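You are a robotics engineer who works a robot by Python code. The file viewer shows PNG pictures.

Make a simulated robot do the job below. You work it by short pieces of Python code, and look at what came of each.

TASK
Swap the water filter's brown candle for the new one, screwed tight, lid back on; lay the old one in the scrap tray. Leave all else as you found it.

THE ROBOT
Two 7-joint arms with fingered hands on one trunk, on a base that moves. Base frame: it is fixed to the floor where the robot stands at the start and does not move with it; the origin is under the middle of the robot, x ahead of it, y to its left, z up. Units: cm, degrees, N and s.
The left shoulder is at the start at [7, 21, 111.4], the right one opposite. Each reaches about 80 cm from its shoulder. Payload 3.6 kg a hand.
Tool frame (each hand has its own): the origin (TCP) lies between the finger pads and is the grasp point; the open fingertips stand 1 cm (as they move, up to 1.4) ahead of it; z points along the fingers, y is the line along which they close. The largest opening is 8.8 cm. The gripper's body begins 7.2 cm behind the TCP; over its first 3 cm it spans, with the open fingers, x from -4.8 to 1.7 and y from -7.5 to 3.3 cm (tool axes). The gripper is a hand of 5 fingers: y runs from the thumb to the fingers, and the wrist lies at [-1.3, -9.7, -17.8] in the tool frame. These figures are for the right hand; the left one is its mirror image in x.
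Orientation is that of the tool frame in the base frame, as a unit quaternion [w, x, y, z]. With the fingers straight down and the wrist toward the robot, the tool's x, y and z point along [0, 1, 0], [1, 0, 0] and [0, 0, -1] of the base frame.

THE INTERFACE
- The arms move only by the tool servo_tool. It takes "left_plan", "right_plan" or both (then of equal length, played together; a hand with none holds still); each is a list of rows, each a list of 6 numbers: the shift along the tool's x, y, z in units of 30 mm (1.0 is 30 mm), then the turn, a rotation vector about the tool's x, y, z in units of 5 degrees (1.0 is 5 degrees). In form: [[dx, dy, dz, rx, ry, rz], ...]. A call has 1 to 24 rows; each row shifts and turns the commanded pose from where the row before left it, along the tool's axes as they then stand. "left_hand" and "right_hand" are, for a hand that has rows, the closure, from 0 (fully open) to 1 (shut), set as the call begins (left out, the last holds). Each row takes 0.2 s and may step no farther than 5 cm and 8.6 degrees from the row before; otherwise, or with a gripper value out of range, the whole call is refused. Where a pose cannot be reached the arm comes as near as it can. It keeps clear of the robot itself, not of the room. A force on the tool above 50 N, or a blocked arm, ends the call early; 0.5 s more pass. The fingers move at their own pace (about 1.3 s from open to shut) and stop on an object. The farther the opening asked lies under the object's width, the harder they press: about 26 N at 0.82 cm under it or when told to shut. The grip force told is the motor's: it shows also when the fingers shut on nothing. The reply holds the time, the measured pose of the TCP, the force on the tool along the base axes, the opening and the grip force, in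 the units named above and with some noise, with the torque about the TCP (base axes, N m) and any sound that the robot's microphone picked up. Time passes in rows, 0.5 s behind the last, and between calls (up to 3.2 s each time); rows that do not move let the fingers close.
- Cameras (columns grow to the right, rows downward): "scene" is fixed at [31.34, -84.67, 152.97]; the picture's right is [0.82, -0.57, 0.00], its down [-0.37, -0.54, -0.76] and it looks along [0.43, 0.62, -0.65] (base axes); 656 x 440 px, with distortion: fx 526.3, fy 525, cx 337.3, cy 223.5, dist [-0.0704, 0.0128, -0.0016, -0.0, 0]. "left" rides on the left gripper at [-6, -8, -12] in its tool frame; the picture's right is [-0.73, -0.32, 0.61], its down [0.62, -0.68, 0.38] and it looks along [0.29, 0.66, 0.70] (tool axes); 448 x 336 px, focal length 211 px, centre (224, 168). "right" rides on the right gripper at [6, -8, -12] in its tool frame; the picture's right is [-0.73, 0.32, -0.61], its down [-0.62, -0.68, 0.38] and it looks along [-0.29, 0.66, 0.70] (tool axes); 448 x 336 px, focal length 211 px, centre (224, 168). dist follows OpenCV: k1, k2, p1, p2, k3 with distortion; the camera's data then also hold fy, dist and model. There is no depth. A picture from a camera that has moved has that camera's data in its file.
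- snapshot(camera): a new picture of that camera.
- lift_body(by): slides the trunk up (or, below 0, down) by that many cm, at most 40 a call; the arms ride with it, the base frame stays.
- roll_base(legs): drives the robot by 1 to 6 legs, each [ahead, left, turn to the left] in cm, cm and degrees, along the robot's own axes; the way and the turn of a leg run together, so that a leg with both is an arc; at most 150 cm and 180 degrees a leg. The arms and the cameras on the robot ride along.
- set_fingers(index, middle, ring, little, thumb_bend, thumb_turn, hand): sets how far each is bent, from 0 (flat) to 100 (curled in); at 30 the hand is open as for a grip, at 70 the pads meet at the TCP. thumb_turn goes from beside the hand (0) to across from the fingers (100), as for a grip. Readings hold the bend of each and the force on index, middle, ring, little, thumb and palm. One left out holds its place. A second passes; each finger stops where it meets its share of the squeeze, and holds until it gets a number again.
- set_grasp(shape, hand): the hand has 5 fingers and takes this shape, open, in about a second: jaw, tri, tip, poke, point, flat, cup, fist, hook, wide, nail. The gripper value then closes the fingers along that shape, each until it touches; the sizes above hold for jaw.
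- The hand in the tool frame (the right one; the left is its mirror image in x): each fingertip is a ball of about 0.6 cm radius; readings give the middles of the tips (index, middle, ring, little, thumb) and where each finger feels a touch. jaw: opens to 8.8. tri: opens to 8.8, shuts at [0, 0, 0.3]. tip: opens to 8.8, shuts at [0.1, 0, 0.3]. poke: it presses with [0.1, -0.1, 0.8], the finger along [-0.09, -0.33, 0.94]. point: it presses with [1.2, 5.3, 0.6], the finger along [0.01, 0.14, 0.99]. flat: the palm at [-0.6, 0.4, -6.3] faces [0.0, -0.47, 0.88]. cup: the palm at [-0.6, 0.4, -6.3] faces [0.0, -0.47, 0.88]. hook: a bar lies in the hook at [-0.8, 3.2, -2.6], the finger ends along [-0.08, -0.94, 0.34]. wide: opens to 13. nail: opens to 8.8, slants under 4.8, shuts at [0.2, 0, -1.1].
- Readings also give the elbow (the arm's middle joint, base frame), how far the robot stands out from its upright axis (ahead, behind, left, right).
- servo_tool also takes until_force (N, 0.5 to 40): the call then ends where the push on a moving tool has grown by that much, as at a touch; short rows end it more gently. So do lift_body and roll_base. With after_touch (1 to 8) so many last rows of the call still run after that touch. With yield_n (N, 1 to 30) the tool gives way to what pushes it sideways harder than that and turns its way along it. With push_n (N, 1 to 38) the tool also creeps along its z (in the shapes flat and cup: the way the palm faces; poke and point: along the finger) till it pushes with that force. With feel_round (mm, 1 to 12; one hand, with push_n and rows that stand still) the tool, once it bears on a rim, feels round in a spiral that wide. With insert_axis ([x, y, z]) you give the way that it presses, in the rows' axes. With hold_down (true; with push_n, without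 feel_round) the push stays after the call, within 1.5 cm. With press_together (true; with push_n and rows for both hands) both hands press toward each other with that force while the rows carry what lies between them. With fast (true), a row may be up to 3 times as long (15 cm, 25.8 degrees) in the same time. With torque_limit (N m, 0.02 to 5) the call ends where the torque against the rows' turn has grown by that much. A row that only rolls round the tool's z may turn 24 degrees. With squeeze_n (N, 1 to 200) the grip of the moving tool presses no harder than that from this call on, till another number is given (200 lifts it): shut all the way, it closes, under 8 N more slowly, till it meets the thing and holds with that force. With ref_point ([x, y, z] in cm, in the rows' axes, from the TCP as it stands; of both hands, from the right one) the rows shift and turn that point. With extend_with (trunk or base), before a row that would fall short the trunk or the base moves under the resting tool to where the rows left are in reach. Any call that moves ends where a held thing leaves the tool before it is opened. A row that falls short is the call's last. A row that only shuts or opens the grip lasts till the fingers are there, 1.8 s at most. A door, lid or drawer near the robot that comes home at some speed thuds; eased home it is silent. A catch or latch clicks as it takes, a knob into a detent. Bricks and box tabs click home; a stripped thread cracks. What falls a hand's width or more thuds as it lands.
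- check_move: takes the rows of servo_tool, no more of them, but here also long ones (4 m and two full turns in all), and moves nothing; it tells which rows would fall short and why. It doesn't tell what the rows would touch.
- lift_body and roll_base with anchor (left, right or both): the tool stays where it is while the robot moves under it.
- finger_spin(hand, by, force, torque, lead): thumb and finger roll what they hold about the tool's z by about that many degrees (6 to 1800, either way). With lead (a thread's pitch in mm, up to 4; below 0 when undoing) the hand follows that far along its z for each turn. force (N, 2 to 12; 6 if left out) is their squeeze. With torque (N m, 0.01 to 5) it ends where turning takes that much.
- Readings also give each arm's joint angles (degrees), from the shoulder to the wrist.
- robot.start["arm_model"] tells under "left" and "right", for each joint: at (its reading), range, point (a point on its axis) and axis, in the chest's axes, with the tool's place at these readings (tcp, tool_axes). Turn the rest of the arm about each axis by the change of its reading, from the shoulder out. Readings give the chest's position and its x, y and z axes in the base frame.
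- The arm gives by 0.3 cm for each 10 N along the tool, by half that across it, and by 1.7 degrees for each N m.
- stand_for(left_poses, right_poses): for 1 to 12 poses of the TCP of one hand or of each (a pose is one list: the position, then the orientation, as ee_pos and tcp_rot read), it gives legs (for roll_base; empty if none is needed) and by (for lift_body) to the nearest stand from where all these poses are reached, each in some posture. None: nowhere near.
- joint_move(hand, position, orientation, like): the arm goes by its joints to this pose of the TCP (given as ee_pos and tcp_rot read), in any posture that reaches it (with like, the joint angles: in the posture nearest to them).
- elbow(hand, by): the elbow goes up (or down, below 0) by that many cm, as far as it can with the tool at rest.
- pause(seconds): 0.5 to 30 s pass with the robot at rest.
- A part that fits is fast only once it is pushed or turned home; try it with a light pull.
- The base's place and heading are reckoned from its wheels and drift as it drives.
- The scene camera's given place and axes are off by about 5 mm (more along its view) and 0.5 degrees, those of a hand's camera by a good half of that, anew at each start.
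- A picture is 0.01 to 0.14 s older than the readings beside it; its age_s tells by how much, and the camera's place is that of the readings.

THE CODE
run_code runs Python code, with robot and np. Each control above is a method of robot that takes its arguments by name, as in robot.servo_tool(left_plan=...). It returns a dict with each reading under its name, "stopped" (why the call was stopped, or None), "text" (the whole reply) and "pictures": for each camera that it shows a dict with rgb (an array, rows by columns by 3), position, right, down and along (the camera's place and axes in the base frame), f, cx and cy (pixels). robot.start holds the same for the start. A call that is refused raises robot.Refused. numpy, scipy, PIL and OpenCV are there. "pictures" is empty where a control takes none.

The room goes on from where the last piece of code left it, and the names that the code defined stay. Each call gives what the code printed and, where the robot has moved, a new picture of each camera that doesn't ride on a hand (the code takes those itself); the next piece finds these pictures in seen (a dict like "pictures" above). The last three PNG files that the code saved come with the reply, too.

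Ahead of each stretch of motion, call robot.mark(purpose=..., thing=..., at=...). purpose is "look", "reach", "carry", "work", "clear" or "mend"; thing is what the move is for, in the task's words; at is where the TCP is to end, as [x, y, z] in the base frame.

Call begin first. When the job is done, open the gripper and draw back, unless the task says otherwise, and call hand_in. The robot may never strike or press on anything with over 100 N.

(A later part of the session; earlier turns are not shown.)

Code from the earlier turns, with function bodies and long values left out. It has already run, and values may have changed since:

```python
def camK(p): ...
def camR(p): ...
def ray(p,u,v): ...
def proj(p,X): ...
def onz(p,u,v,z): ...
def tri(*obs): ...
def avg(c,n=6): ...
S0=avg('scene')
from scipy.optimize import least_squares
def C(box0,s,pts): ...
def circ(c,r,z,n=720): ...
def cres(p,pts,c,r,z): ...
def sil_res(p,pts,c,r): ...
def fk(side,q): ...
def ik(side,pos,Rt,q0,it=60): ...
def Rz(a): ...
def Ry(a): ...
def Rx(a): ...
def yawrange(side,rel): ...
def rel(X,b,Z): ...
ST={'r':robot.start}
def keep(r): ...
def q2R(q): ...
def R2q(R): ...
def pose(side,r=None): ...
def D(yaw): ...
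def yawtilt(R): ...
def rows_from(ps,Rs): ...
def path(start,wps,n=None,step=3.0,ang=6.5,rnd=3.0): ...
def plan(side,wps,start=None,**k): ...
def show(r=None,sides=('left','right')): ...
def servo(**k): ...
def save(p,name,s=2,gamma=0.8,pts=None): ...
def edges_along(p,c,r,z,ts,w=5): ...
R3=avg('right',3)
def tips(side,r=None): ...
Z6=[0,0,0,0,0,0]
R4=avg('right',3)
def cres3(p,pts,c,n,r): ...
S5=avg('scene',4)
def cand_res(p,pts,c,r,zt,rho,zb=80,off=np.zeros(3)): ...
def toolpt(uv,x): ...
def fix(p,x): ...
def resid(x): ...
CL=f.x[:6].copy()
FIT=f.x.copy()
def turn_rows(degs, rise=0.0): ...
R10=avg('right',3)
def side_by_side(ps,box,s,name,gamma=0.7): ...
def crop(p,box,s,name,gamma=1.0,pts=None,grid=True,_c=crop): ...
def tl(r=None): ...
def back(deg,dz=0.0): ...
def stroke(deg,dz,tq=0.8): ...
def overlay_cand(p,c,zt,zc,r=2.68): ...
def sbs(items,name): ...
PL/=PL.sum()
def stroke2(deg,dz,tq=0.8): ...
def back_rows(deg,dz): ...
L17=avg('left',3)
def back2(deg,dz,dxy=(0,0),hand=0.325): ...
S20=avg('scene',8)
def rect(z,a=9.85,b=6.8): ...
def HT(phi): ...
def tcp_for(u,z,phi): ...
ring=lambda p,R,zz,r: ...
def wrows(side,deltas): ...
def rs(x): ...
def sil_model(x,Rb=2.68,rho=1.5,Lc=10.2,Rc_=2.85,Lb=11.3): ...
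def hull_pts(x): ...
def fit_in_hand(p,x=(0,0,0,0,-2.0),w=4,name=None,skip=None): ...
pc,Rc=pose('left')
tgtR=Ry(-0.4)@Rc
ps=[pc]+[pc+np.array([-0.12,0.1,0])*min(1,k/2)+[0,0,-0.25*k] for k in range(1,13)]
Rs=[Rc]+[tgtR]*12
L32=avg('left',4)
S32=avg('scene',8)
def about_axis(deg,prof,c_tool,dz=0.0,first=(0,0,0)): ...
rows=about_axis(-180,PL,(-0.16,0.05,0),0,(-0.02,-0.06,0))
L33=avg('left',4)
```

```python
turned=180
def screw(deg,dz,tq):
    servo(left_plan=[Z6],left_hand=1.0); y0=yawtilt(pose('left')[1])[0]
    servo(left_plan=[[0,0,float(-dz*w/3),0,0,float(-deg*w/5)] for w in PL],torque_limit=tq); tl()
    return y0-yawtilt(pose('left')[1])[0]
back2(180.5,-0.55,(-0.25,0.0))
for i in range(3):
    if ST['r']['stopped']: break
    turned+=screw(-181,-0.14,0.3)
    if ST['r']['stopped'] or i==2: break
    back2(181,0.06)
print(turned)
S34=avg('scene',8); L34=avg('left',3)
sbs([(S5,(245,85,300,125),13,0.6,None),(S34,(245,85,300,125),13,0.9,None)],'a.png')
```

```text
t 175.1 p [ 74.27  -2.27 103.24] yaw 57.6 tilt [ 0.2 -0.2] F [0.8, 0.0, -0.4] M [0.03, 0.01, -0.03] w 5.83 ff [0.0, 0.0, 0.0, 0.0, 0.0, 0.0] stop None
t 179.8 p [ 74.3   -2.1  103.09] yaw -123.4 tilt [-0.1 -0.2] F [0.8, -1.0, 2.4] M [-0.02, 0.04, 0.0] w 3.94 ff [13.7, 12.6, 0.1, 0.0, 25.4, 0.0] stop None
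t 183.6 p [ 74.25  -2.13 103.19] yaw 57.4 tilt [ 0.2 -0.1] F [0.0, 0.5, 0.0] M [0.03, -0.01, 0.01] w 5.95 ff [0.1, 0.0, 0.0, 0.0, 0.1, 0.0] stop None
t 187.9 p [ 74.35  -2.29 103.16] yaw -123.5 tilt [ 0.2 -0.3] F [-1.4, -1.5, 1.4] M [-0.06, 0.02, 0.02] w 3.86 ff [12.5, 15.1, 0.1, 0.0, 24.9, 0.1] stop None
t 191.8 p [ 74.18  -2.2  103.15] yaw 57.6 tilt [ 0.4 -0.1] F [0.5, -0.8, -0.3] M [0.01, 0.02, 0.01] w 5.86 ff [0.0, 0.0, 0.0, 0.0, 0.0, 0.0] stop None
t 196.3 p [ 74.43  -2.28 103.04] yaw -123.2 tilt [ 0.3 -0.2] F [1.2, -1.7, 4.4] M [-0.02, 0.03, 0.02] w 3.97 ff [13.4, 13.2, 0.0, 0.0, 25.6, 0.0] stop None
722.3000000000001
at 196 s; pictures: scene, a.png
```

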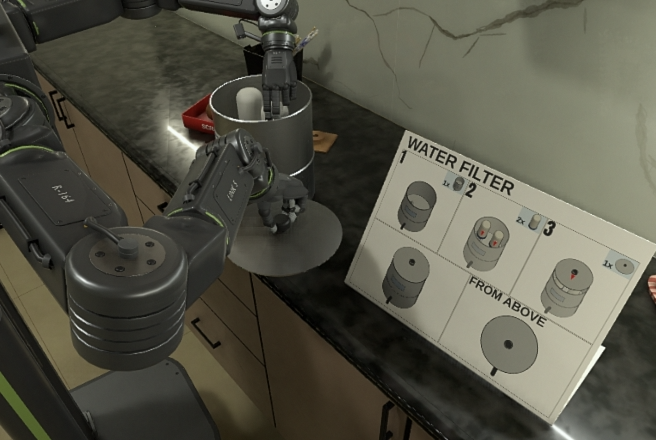

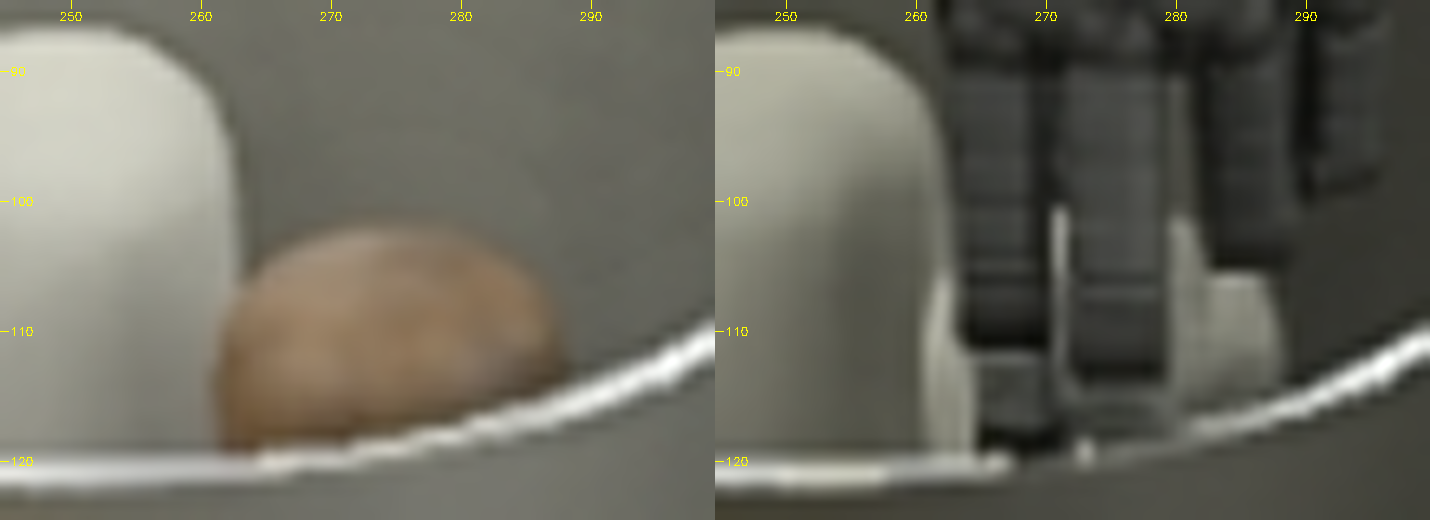

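```python
for i in range(5):
    back2(181,0.03,(-0.03,0.02) if i==0 else (0,0))
    if ST['r']['stopped']: break
    turned+=screw(-181,-0.12,0.3)
    if ST['r']['stopped'] or abs(ST['r']['left_moment'][2])>0.15: break
print(turned, ST['r']['left_touch'])
S35=avg('scene',8); L35=avg('left',3); r35=ST['r']
sbs([(S5,(245,85,300,125),13,0.6,None),(S35,(245,85,300,125),13,0.9,None)],'a.png')
```

```text
t 200.8 p [ 74.43  -2.16 102.81] yaw 57.4 tilt [ 0.3 -0.1] F [-0.1, 0.2, -0.2] M [-0.04, -0.04, -0.02] w 5.9 ff [0.0, 0.0, 0.0, 0.1, 0.0, 0.0] stop None
t 205.8 p [ 74.19  -2.23 102.66] yaw -123.6 tilt [-0.  -0.1] F [-0.1, -0.3, 0.5] M [0.04, -0.05, 0.04] w 3.89 ff [13.1, 12.9, 0.0, 0.0, 25.3, 0.1] stop None
t 209.7 p [ 74.27  -2.28 103.16] yaw 57.5 tilt [ 0.3 -0.1] F [-0.8, -0.4, -0.1] M [0.01, -0.01, 0.02] w 5.91 ff [0.0, 0.1, 0.0, 0.1, 0.0, 0.0] stop None
t 214.2 p [ 74.26  -2.25 102.94] yaw -123.5 tilt [ 0.3 -0.2] F [0.7, -0.7, 2.1] M [0.0, 0.03, 0.02] w 3.9 ff [13.4, 13.3, 0.1, 0.1, 25.5, 0.1] stop None
t 219.0 p [ 74.3   -2.07 102.78] yaw 57.6 tilt [ 0.5 -0. ] F [0.5, 0.4, 0.4] M [-0.04, 0.02, -0.02] w 6.06 ff [0.0, 0.0, 0.1, 0.1, 0.1, 0.0] stop None
t 223.5 p [ 74.11  -2.28 102.76] yaw -123.2 tilt [ 0.2 -0.4] F [0.0, -5.9, 1.5] M [-0.03, -0.02, 0.04] w 3.84 ff [14.4, 15.3, 0.0, 0.0, 23.7, 0.1] stop None
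t 227.8 p [ 74.27  -2.23 102.74] yaw 57.7 tilt [ 0.3 -0.1] F [1.0, -0.5, -0.6] M [0.0, 0.01, 0.0] w 6.03 ff [0.0, 0.0, 0.0, 0.1, 0.1, 0.0] stop None
t 232.5 p [ 74.31  -2.24 102.68] yaw -123.0 tilt [ 0.3 -0.2] F [3.0, -2.3, -0.5] M [0.0, 0.0, 0.28] w 3.96 ff [13.2, 13.4, 0.0, 0.0, 24.8, 0.1] stop None
1445.6000000000001 [[-0.61, 2.76, 0.32], [0.73, 2.52, 0.34], None, None, [-0.29, -2.49, 0.28]]
at 233 s; pictures: scene, a.png
```

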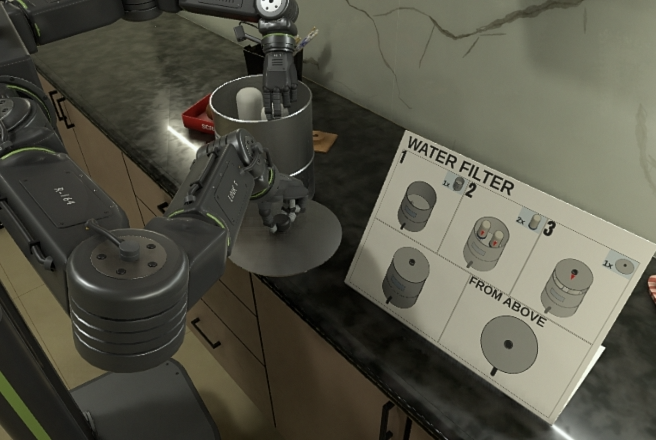

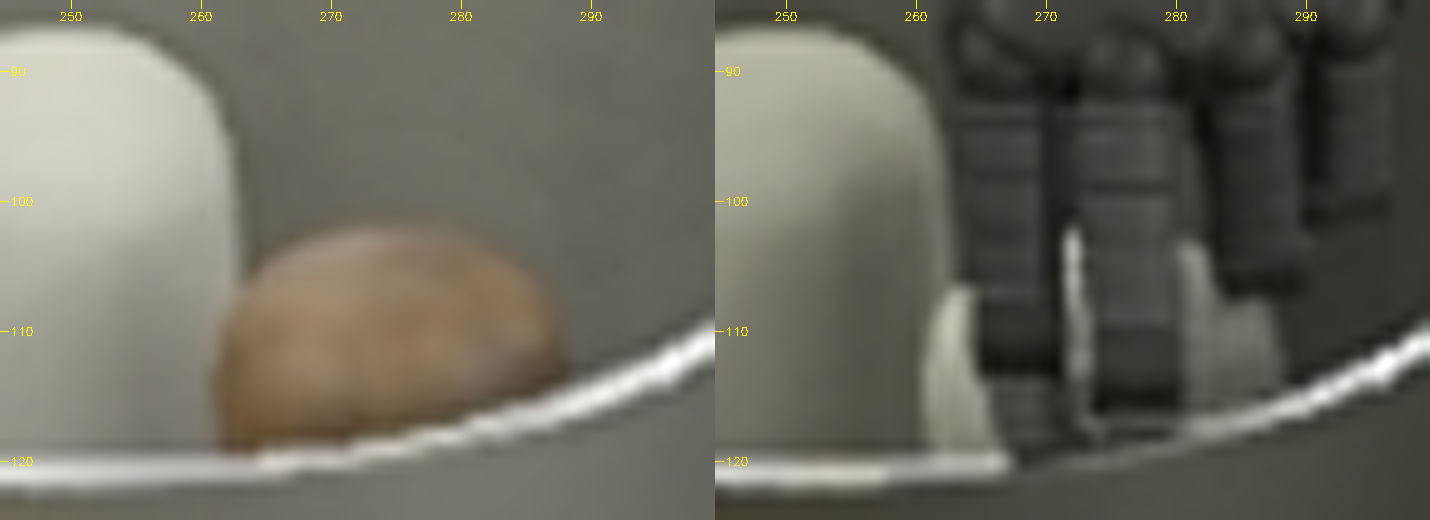

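```python
rows=turn_rows([-1.5]*6); print(robot.check_move(left_plan=rows)['text'])
servo(left_plan=rows+[Z6,Z6],torque_limit=0.45); show(sides=['left']); print(ST['r']['left_touch'],ST['r']['left_fingertips'])
L36=avg('left',3); R36=avg('right',3)
sbs([(L35,(170,130,330,290),4,0.7,None),(L36,(170,130,330,290),4,0.7,None)],'a.png')
sbs([(R10,(0,0,200,120),3,0.5,None),(R36,(0,0,200,120),3,0.5,None)],'b.png')
```

```text
every row is in reach
left fingertips at the last pose, as now bent (base frame): [[71.8, -3.9, 102.3], [73.0, -4.7, 102.3], [76.1, -3.2, 108.1], [76.9, -3.8, 108.5], [76.0, 0.2, 102.3]]
t 234.7 stopped: None base [23.11, 1.1, -0.4] chest [23.06, 0.8, 121.08]
  left [ 74.34  -2.23 102.65] (np.float64(-131.2), array([0.3, 0. ])) F [-0.2, -1.2, 2.0] M [-0.04, -0.01, 0.64] w 3.92 gf 25.9 ff [14.4, 15.1, 0.0, 0.0, 25.3, 0.1] q [93.9, 11.0, -98.6, 61.6, 134.1, -80.3, -86.1] elb [60.2, 24.93, 122.74]
  >> left joints allow a turn about the tool's z of: [0.0, -80.0]
[[-0.52, 2.72, 0.21], [0.83, 2.6, 0.23], None, None, [-0.16, -2.62, 0.23]] [[-0.57, 2.98, 0.36], [0.86, 2.8, 0.29], [2.11, -0.35, -5.57], [3.13, -0.52, -5.98], [-0.23, -2.95, 0.24]]
at 235 s; pictures: scene, a.png, b.png
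```

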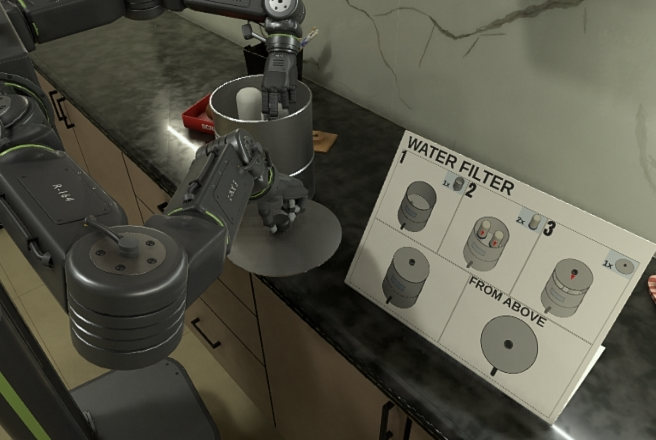

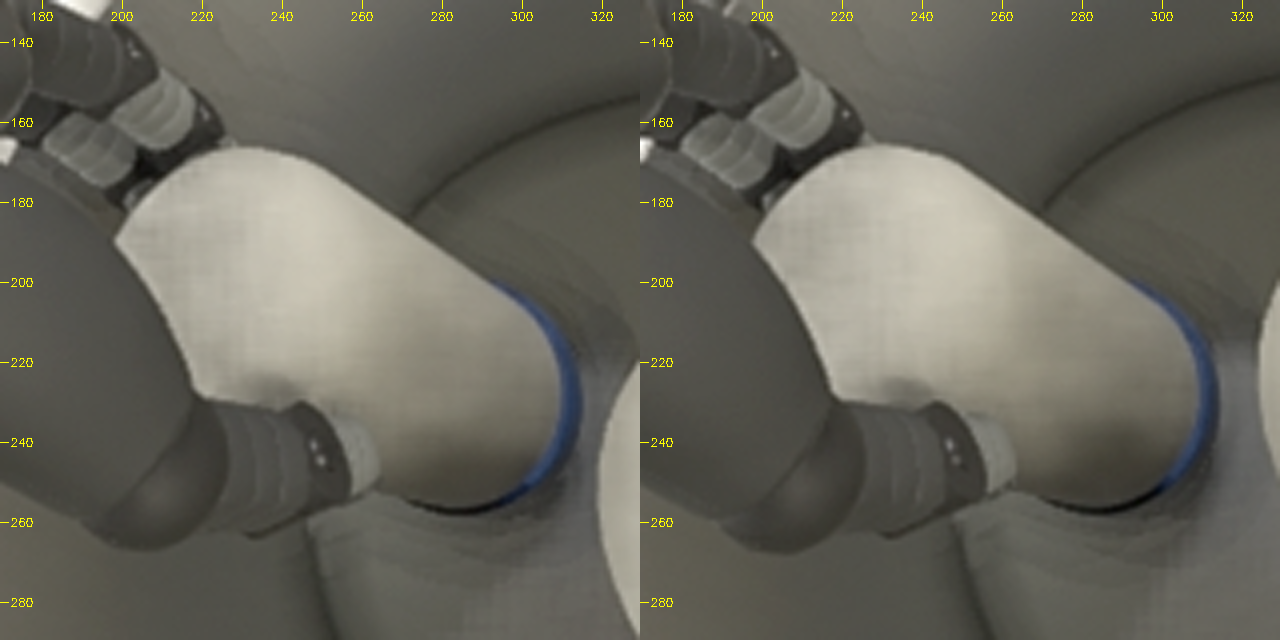

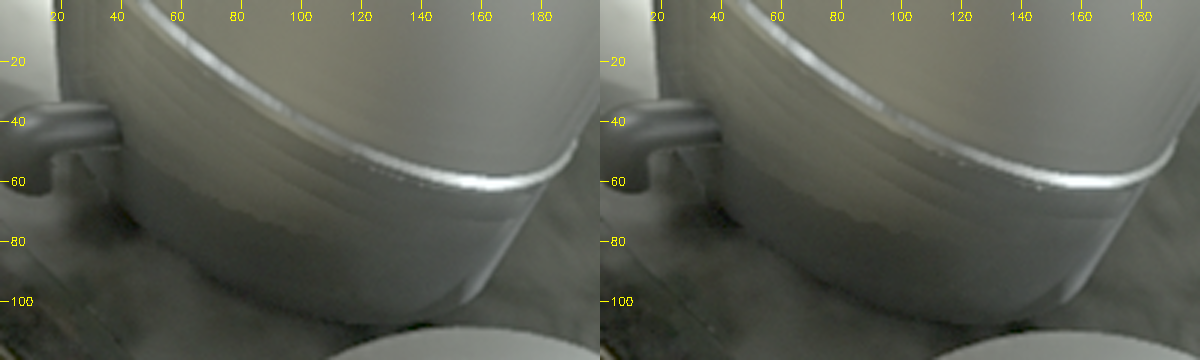

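```python
rows=turn_rows([-1.1]*4); ck=robot.check_move(left_plan=rows)['text']; print(ck)
if ck.startswith('every'):
    servo(left_plan=rows+[Z6,Z6],torque_limit=0.25); show(sides=['left']); print(ST['r']['left_touch'],ST['r']['left_fingertips'])
```

```text
every row is in reach
left fingertips at the last pose, as now bent (base frame): [[71.7, -3.7, 102.2], [72.8, -4.7, 102.3], [76.0, -3.4, 108.1], [76.7, -4.0, 108.5], [76.3, 0.0, 102.4]]
t 236.8 stopped: None base [23.11, 1.1, -0.4] chest [23.17, 0.66, 120.7]
  left [ 74.56  -2.24 102.62] (np.float64(-135.2), array([-0. , -0.4])) F [1.5, -4.9, -1.1] M [-0.04, -0.01, 0.88] w 3.92 gf 25.7 ff [14.6, 17.0, 0.0, 0.0, 25.6, 0.0] q [99.7, 7.9, -110.1, 58.7, 146.0, -79.7, -94.8] elb [60.47, 23.47, 125.28]
  >> left joints allow a turn about the tool's z of: [0.0, -80.0]
[[-0.58, 2.82, 0.27], [0.75, 2.63, 0.32], None, None, [-0.2, -2.66, 0.18]] [[-0.57, 2.98, 0.36], [0.8, 2.86, 0.25], [2.11, -0.35, -5.57], [3.13, -0.52, -5.98], [-0.31, -2.91, 0.24]]
at 237 s; pictures: scene
```

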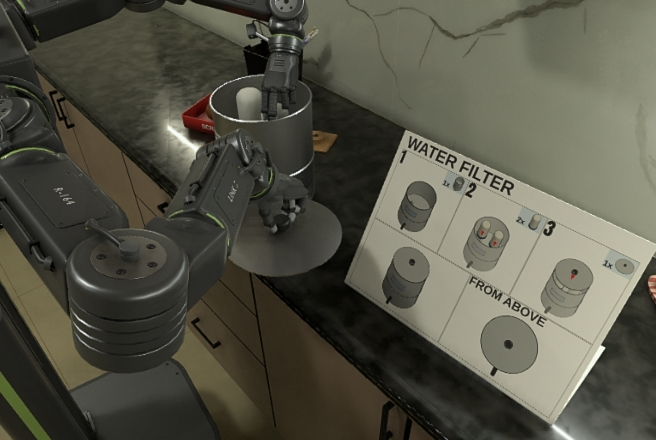

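```python
pc,Rc=pose('left')
wps=[(pc+[0,0,6.5],D(-128)),([72,8,114],D(-80)),([66,23,115],D(-32))]
lp=plan('left',wps,rnd=3,step=3.2,ang=7.2); ck=robot.check_move(left_plan=lp)['text']; print(len(lp),ck, max(np.linalg.norm(r[3:])*5 for r in lp))
if ck.startswith('every'):
    robot.mark(purpose='clear',thing='new candle',at=[66,23,115])
    servo(left_plan=[Z6]+lp,left_hand=0.3); show()
    L37=avg('left',5);S37=avg('scene',6);R37=avg('right',4); r37=ST['r']
    save(L37,'a.png',s=3); sbs([(S5,(205,65,345,160),5,0.7,None),(S37,(205,65,345,160),5,0.7,None)],'b.png')
    e=edges_along(R37,pose('right')[0][:2]+[0.18,-0.07],10.05,pose('right')[0][2]-2.5,list(range(30,160,10))+[280,290],6)
    f=least_squares(lambda x: cres3(R37,e,x[:3],[x[3],x[4],1],10.05),[62,-25,94.5,0,0],loss='soft_l1'); print('held',f.x,f.x[:3]-pose('right')[0],np.degrees(f.x[3:]),np.round(f.fun,1))
```

```text
18 every row is in reach
left fingertips at the last pose, as now bent (base frame): [[68.6, 21.2, 114.7], [69.2, 22.4, 114.7], [67.2, 25.3, 120.5], [67.7, 26.2, 120.9], [63.8, 24.7, 114.7]] 6.786809815950937
t 242.8 stopped: None base [23.11, 1.1, -0.4] chest [23.11, 0.85, 120.6]
  left [ 66.4   23.51 114.97] (np.float64(-33.9), array([ 0.4, -0.2])) F [-0.5, 0.3, 0.2] M [-0.03, 0.0, -0.03] w 6.14 gf 0.1 ff [0.1, 0.0, 0.1, 0.0, 0.0, 0.0] q [141.0, 72.8, -121.6, 126.2, 99.8, -60.5, 19.3] elb [38.44, 50.42, 128.65]
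  right [ 62.08 -24.51  97.01] (np.float64(20.0), array([ 0.2, -0.1])) F [-0.2, -0.3, -2.9] M [0.02, -0.02, 0.03] w 2.15 gf 21.9 ff [12.0, 13.6, 0.0, 0.0, 20.4, 0.0] q [99.6, 87.4, -114.0, 140.6, 53.3, -51.2, 44.8] elb [33.83, -50.36, 119.76]
  >> left joints allow a turn about the tool's z of: [80.0, -100.0]
held [ 62.47 -24.68  94.44   0.06   0.05] [ 0.39 -0.17 -2.57] [3.34 2.87] [ 0.9 -0.1 -0.4 -0.3 -0.5 -0.7  4.1  6.6 -0.6  0.3 -0.8 -0.3  0.5 -0.  -0. ]
at 243 s; pictures: scene, a.png, b.png
```

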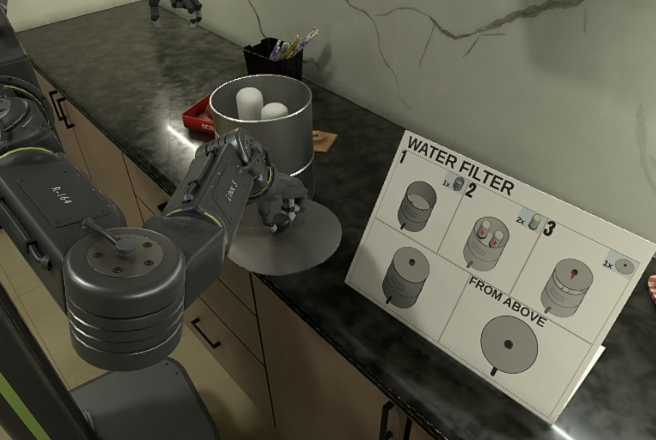

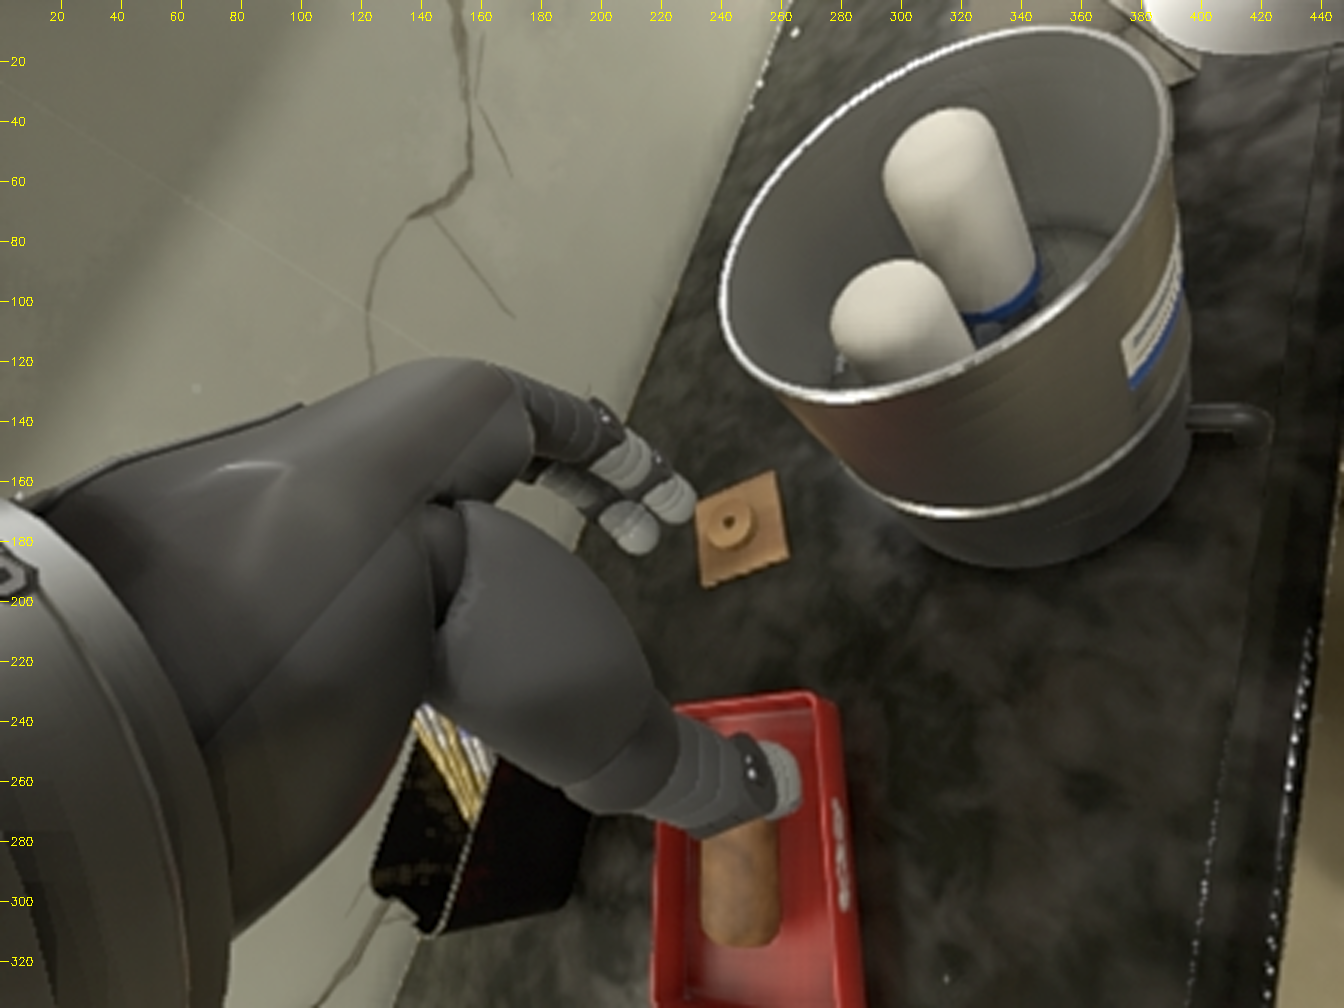

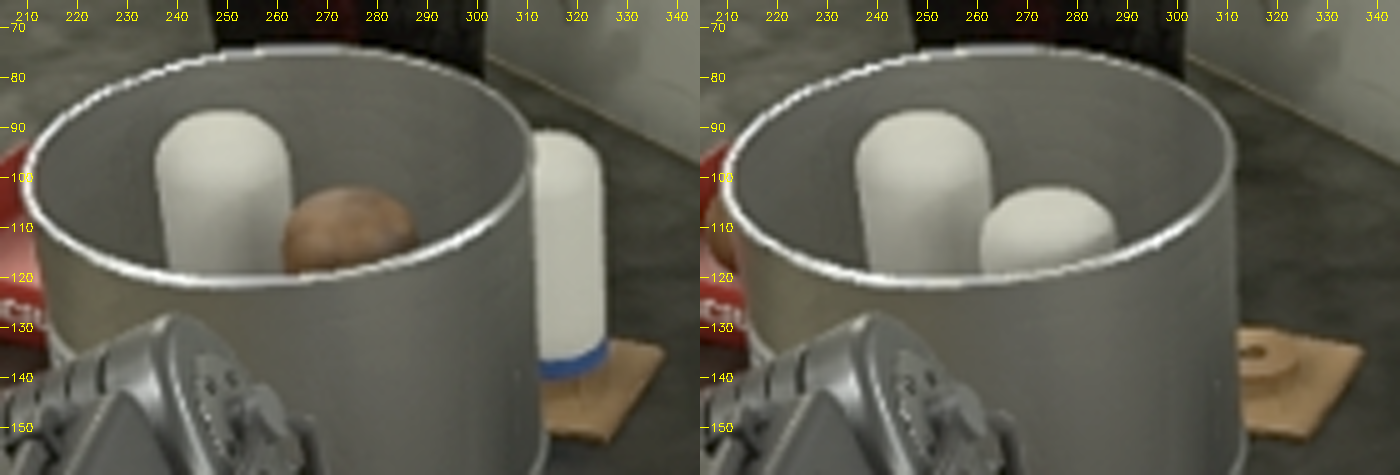

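```python
robot.mark(purpose='carry',thing='lid of the water filter',at=[73.7,2.25,107.5])
rp=plan('right',[([63.5,-22.5,113],D(20)),([73.7,2.25,112.8],D(20)),([73.7,2.25,110.3],D(20))],rnd=3)
ck=robot.check_move(right_plan=rp)['text']; print(len(rp),ck)
if ck.startswith('every'):
    servo(right_plan=rp); show(sides=['right']); print(ST['r']['right_touch'])
    L38=avg('left',5);R38=avg('right',5);S38=avg('scene',4); pr,Rr=pose('right')
    e=edges_along(R38,pr[:2]+[0.18,-0.07],10.05,pr[2]-2.5,list(range(30,150,8))+[275,282,290],4)
    f=least_squares(lambda x: cres3(R38,e,x[:3],[x[3],x[4],1],10.05),np.r_[pr-[0,0,2.5],0,0],loss='soft_l1'); print('held',f.x,f.x[:3]-pr,np.degrees(f.x[3:]),np.round(f.fun,1))
    sbs([(R4,(0,80,320,336),2,0.7,None),(R38,(0,80,320,336),2,0.7,e)],'a.png')
    crop(L38,(210,0,448,200),5,'b.png',0.7); crop(S38,(195,50,335,150),8,'c.png',0.7)
```

```text
18 every row is in reach
right fingertips at the last pose, as now bent (base frame): [[74.9, 3.3, 110.0], [75.4, 2.1, 110.1], [73.9, -0.1, 115.9], [74.1, -1.0, 116.3], [71.7, 1.4, 110.2]]
t 247.5 stopped: None base [23.11, 1.1, -0.4] chest [23.13, 1.03, 120.78]
  right [ 73.7    2.08 110.61] (np.float64(20.1), array([0.2, 0.1])) F [-0.1, -0.1, -2.7] M [0.01, 0.0, 0.0] w 2.14 gf 21.7 ff [10.2, 10.4, 0.0, 0.0, 20.2, 0.0] q [110.1, 25.6, -98.4, 108.5, 72.7, -68.3, 68.9] elb [56.89, -31.11, 130.07]
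  >> right joints allow a turn about the tool's z of: [80.0, -110.0]
[[0.6, 1.34, 0.32], [-0.71, 1.37, 0.3], None, None, [0.15, -1.55, 0.18]]
held [ 73.85   2.02 107.71  -0.03   0.03] [ 0.15 -0.06 -2.9 ] [-1.85  1.59] [-0.4  5.8  0.1 -0.9 -0.4 -0.1  0.1  0.2  0.2 -0.1 -0.1  0.3  0.3 -0.2 -0.2  0.2 -0.  -0.2]
at 248 s; pictures: scene, a.png, b.png, c.png
```

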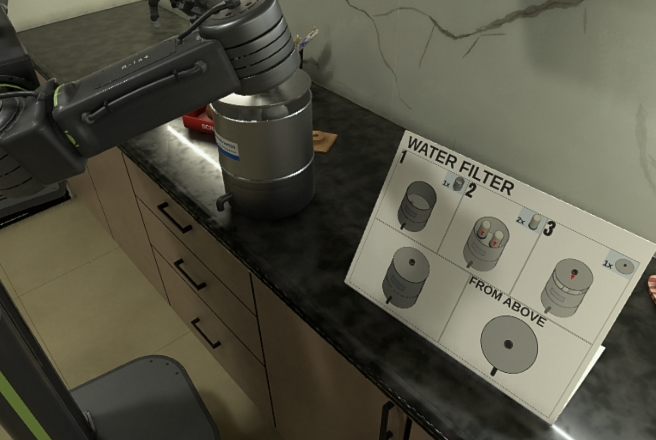

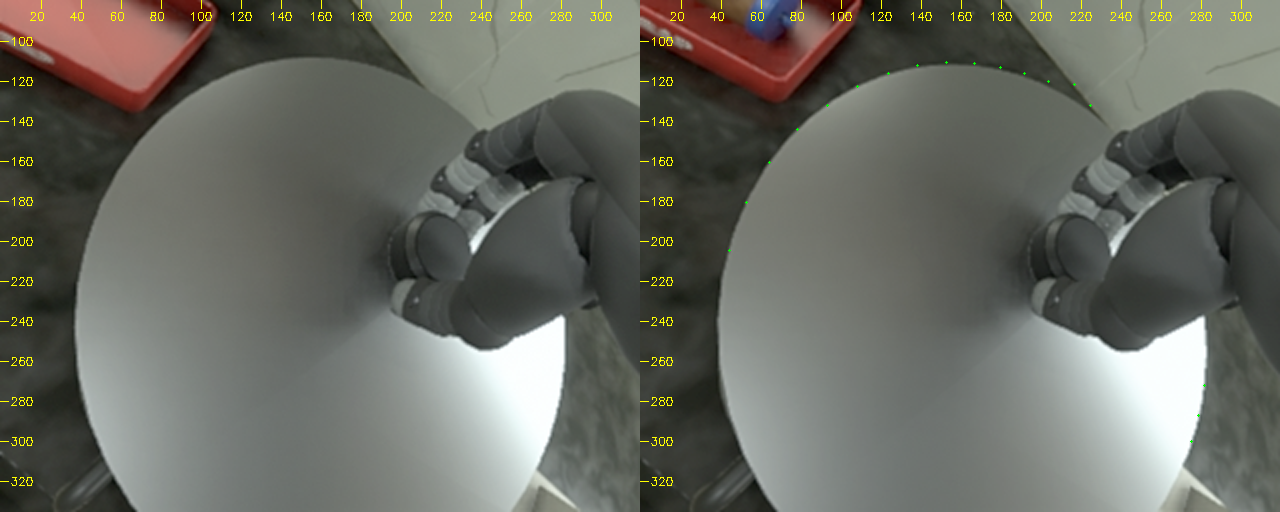

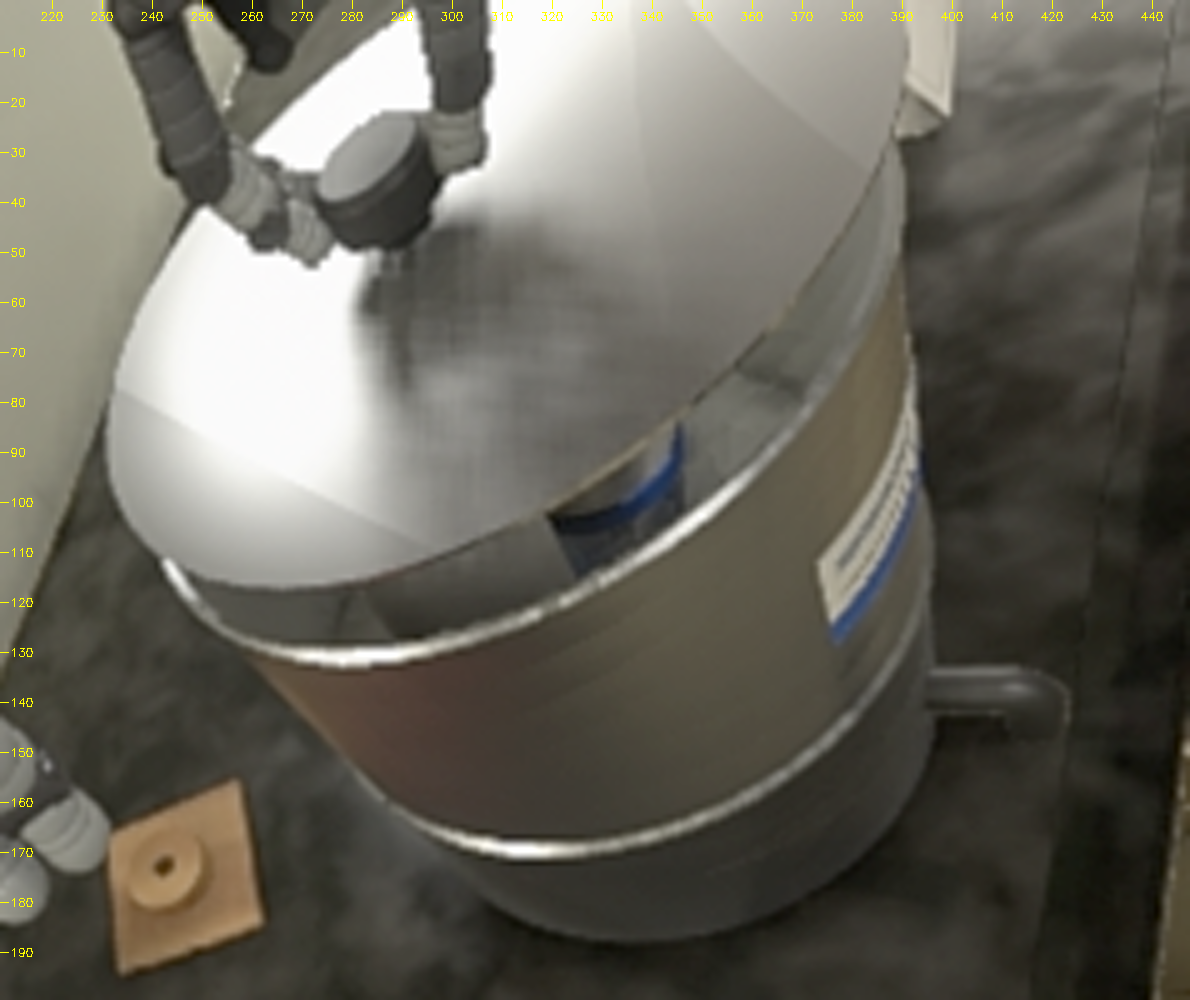

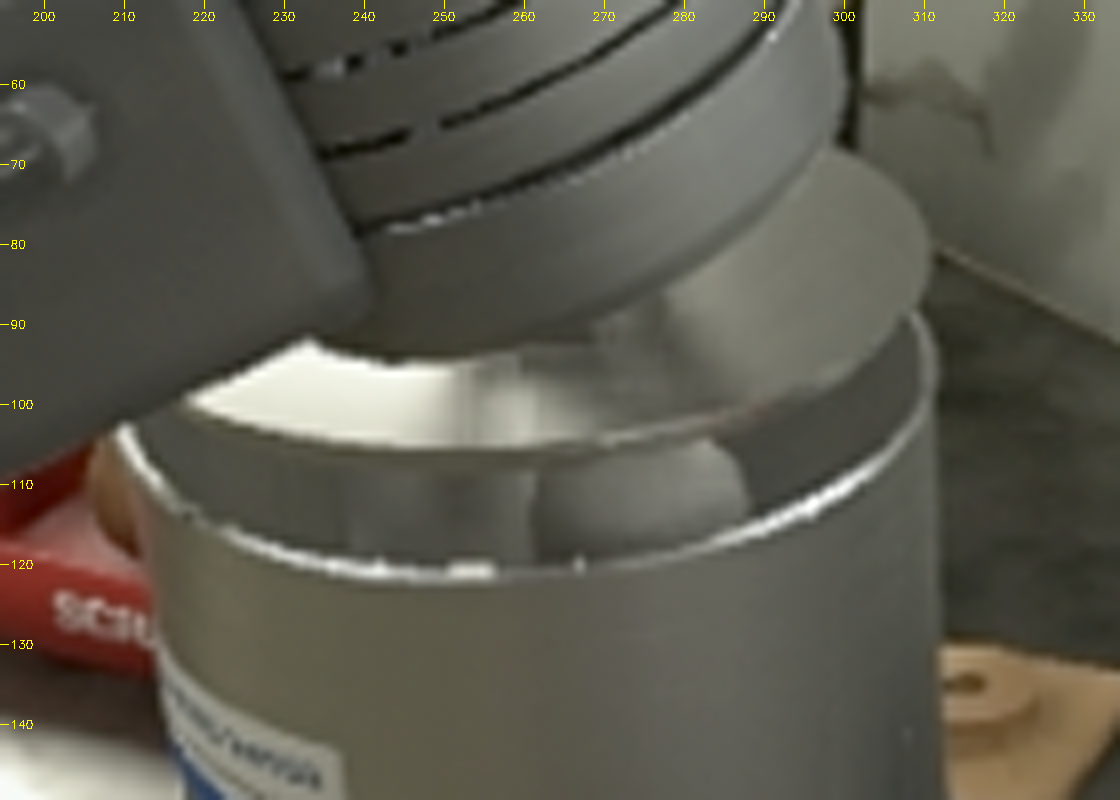

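```python
servo(right_plan=wrows('right',[[0.01,0.09,-0.45],[0.01,0.09,-0.45]]+[[0,0,-0.4]]*2+[[0,0,-0.22]]*9),until_force=9); show(sides=['right']); print(ST['r']['right_touch'])
L39=avg('left',5);R39=avg('right',4);S39=avg('scene',6)
crop(L39,(210,0,448,200),5,'a.png',0.7); sbs([(S0,(200,65,325,135),6,0.7,None),(S39,(200,65,325,135),6,0.7,None)],'b.png')
sbs([(R3,(0,80,320,336),2,0.7,None),(R39,(0,80,320,336),2,0.7,None)],'c.png')
```

```text
t 250.2 stopped: stopped in row 11 (right hand): the force on the tool changed by as much as was asked; the commanded pose now lies on the row's line, as far along as the tool got base [23.11, 1.1, -0.4] chest [23.03, 1.06, 120.73]
  right [ 73.6    2.25 108.08] (np.float64(20.0), array([0.1, 0.1])) F [-0.5, 0.7, 0.6] M [-0.02, 0.03, 0.03] w 2.15 gf 22.1 ff [10.8, 10.8, 0.0, 0.1, 21.1, 0.0] q [107.8, 25.1, -100.6, 109.2, 69.1, -66.7, 71.2] elb [57.72, -30.65, 129.32]
  >> right joints allow a turn about the tool's z of: [80.0, -110.0]
  >> stopped in row 11 (right hand): the force on the tool changed by as much as was asked; the commanded pose now lies on the row's line, as far along as the tool got
[[0.61, 1.42, 0.36], [-0.68, 1.51, 0.34], None, None, [-0.13, -1.56, 0.22]]
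at 250 s; pictures: scene, a.png, b.png, c.png
```

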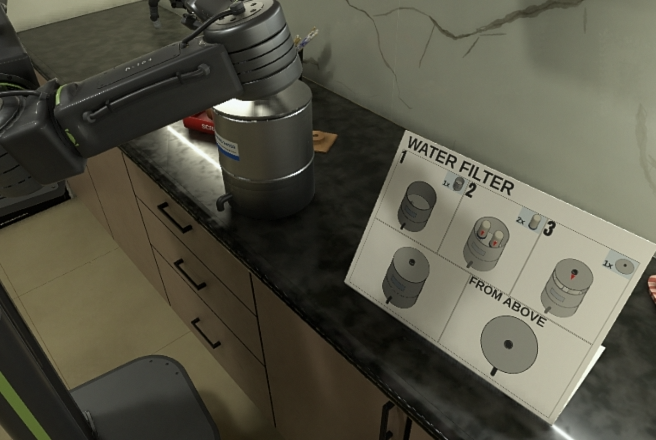

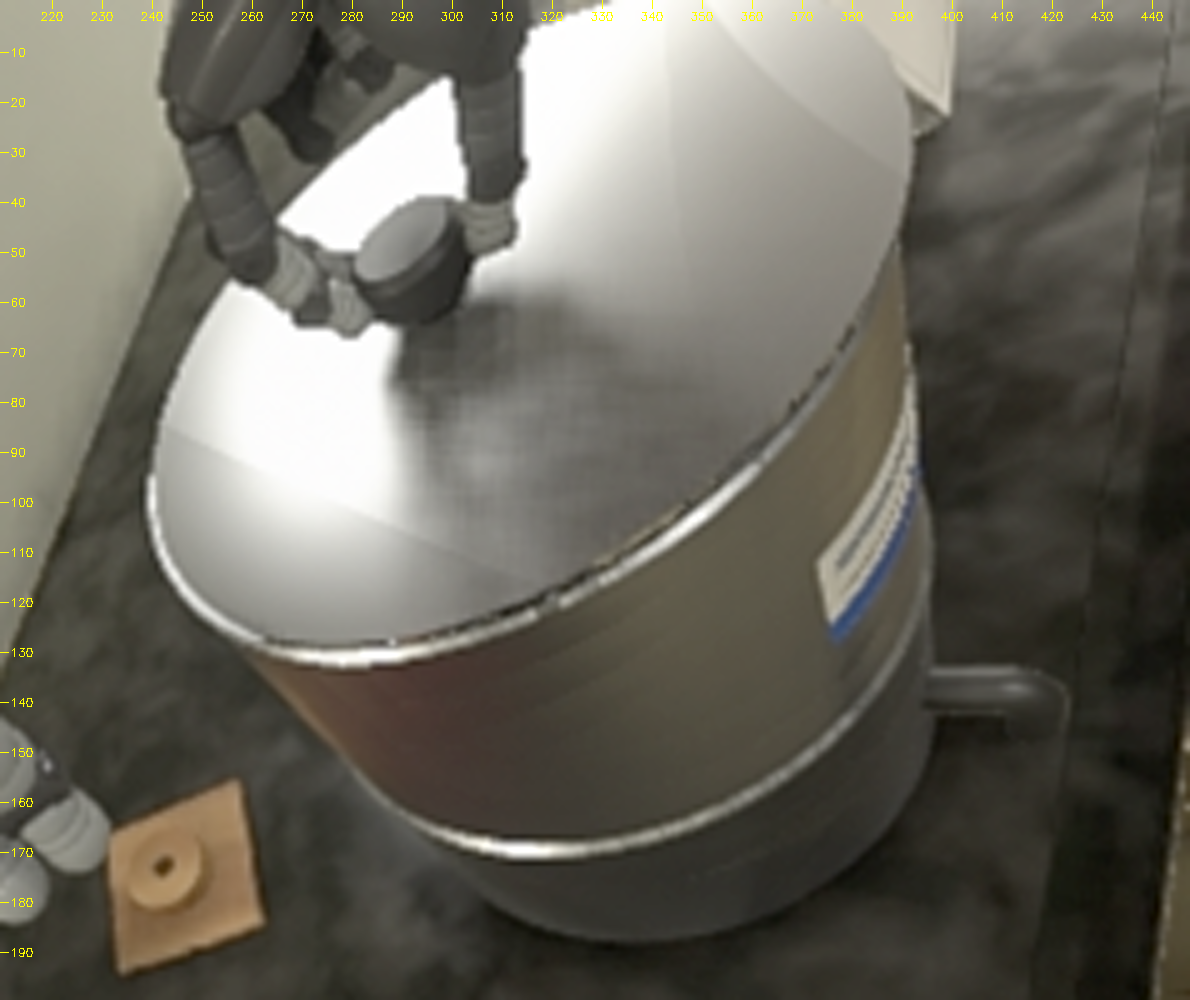

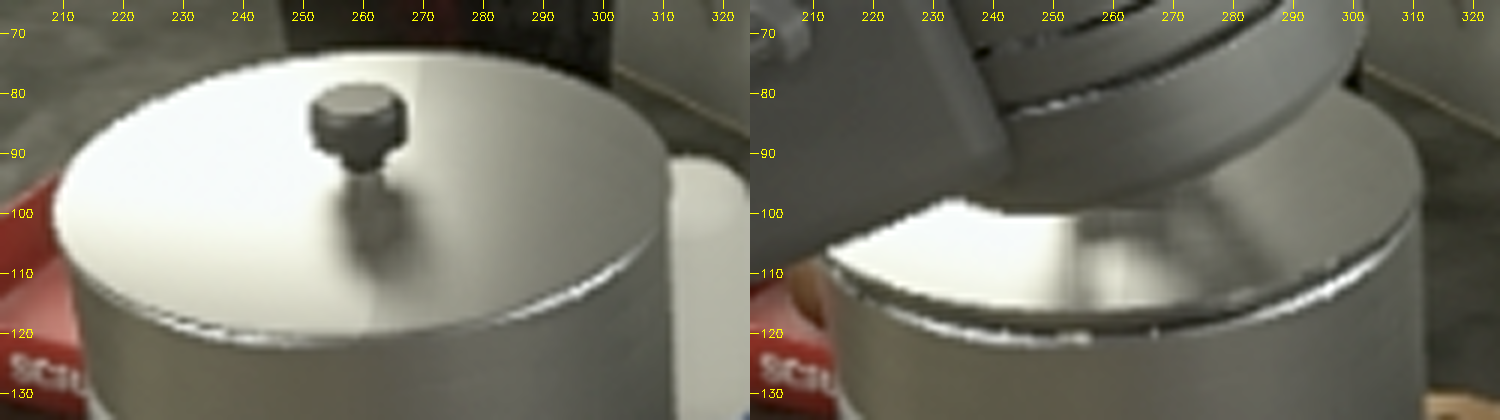

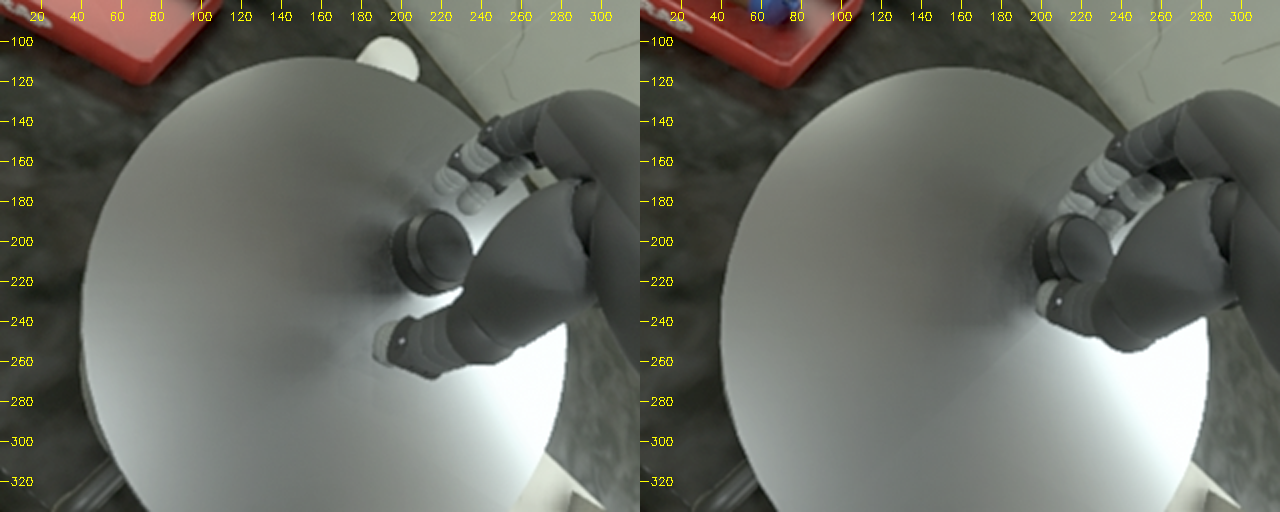

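```python
def lidfit(p,c,z,ts,w=5):
    e=edges_along(p,c,10.05,z,ts,w); return e
eR=lidfit(R39,[73.8,2.1],105.3,list(range(38,170,8))+[275,282,290],5)
s39=dict(S39); s39['position']=S39['position']+FIT[18:21]; s0=dict(S0); s0['position']=S0['position']+FIT[18:21]
ptsS=C((200,65),6,[(828-750,247),(870-750,272),(950-750,300),(1030-750,311),(1110-750,312),(1190-750,303),(1270-750,287),(1340-750,260),(1395-750,228),(1423-750,180),(1405-750,130),(1345-750,88)])
pts0=C((200,65),6,[(78,255),(120,290),(200,322),(280,335),(360,335),(440,326),(520,306),(590,272),(645,232),(671,180),(655,135),(595,90)])
l39=fix(L39,CL)
ptsL=C((210,0),5,[(153,480),(163,545),(200,600),(260,634),(340,645),(430,630),(530,598),(630,540),(720,470),(790,398),(850,320),(895,235),(913,150),(895,70),(160,410),(200,325),(280,215),(450,75),(560,15)])
for nm,ob in [('scene',[(s39,ptsS)]),('scene0',[(s0,pts0)]),('R',[(R39,eR)]),('L',[(l39,ptsL)]),('all',[(s39,ptsS),(R39,eR),(l39,ptsL)])]:
    f=least_squares(lambda x: np.concatenate([cres3(p,e,x[:3],[x[3],x[4],1],10.05) for p,e in ob]),[73.8,2.1,105.3,0,0],loss='soft_l1'); print(nm,f.x[:3],np.degrees(f.x[3:]),np.round(np.median(abs(f.fun)),2))
crop(S39,(200,65,325,135),9,'a.png',0.7,pts=ptsS)
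```

```text
scene [ 73.47   1.61 105.83] [1.97 1.91] 0.18
scene0 [ 74.52   3.6  104.26] [-0.71  0.28] 0.15
R [ 73.83   1.9  105.42] [2.57 1.77] 0.13
L [ 73.35   2.29 105.91] [1.89 2.31] 0.25
all [ 73.85   2.01 105.39] [1.36 3.06] 0.44
at 250 s; pictures: a.png
```

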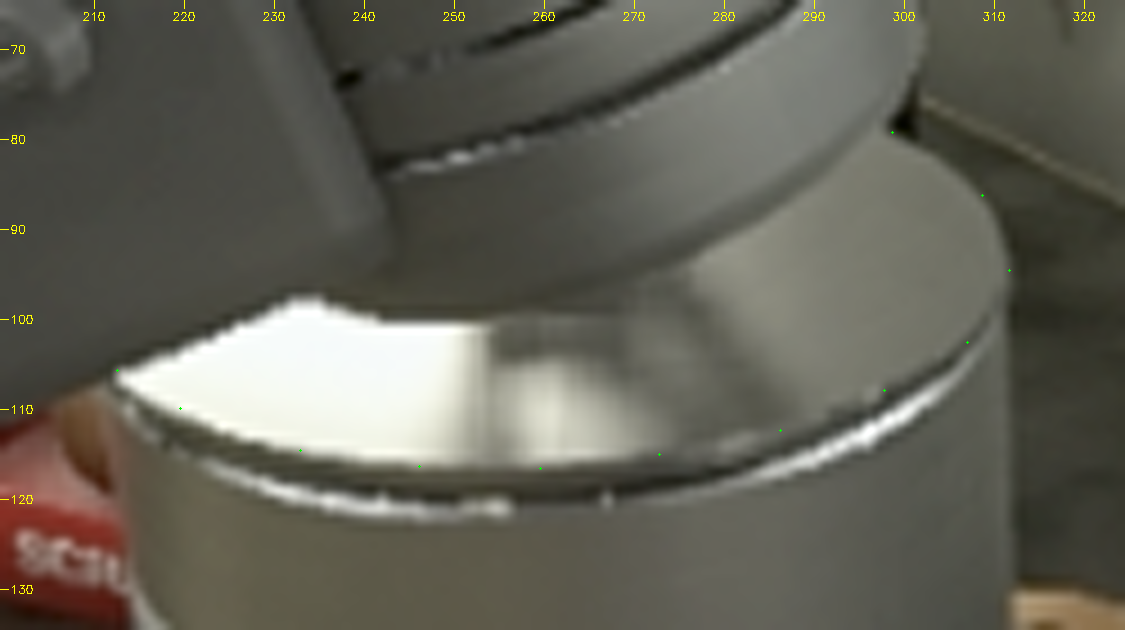

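```python
robot.mark(purpose='work',thing='lid of the water filter',at=[73.78,2.53,107.6])
servo(right_plan=wrows('right',[[0.18/5,0.28/5,0]]*5)+[Z6]*5,push_n=4); show(sides=['right']); print(ST['r']['right_touch'])
L40=avg('left',5);R40=avg('right',4);S40=avg('scene',6)
crop(L40,(210,0,448,200),5,'a.png',0.7); sbs([(S0,(200,65,325,135),6,0.7,None),(S40,(200,65,325,135),6,0.7,None)],'b.png')
```

```text
t 252.6 stopped: None base [23.12, 1.1, -0.4] chest [23.04, 1.07, 120.75]
  right [ 73.83   2.47 107.61] (np.float64(20.0), array([0.2, 0.1])) F [0.9, -0.5, 3.1] M [0.03, -0.11, -0.01] w 2.13 gf 21.9 ff [12.6, 11.1, 0.0, 0.1, 20.5, 0.1] q [107.0, 24.7, -100.8, 108.9, 67.9, -66.3, 71.8] elb [57.63, -30.56, 128.9]
  >> right joints allow a turn about the tool's z of: [80.0, -110.0]
[[0.59, 1.42, 0.28], [-0.72, 1.38, 0.32], None, None, [0.04, -1.54, 0.18]]
at 253 s; pictures: scene, a.png, b.png
```

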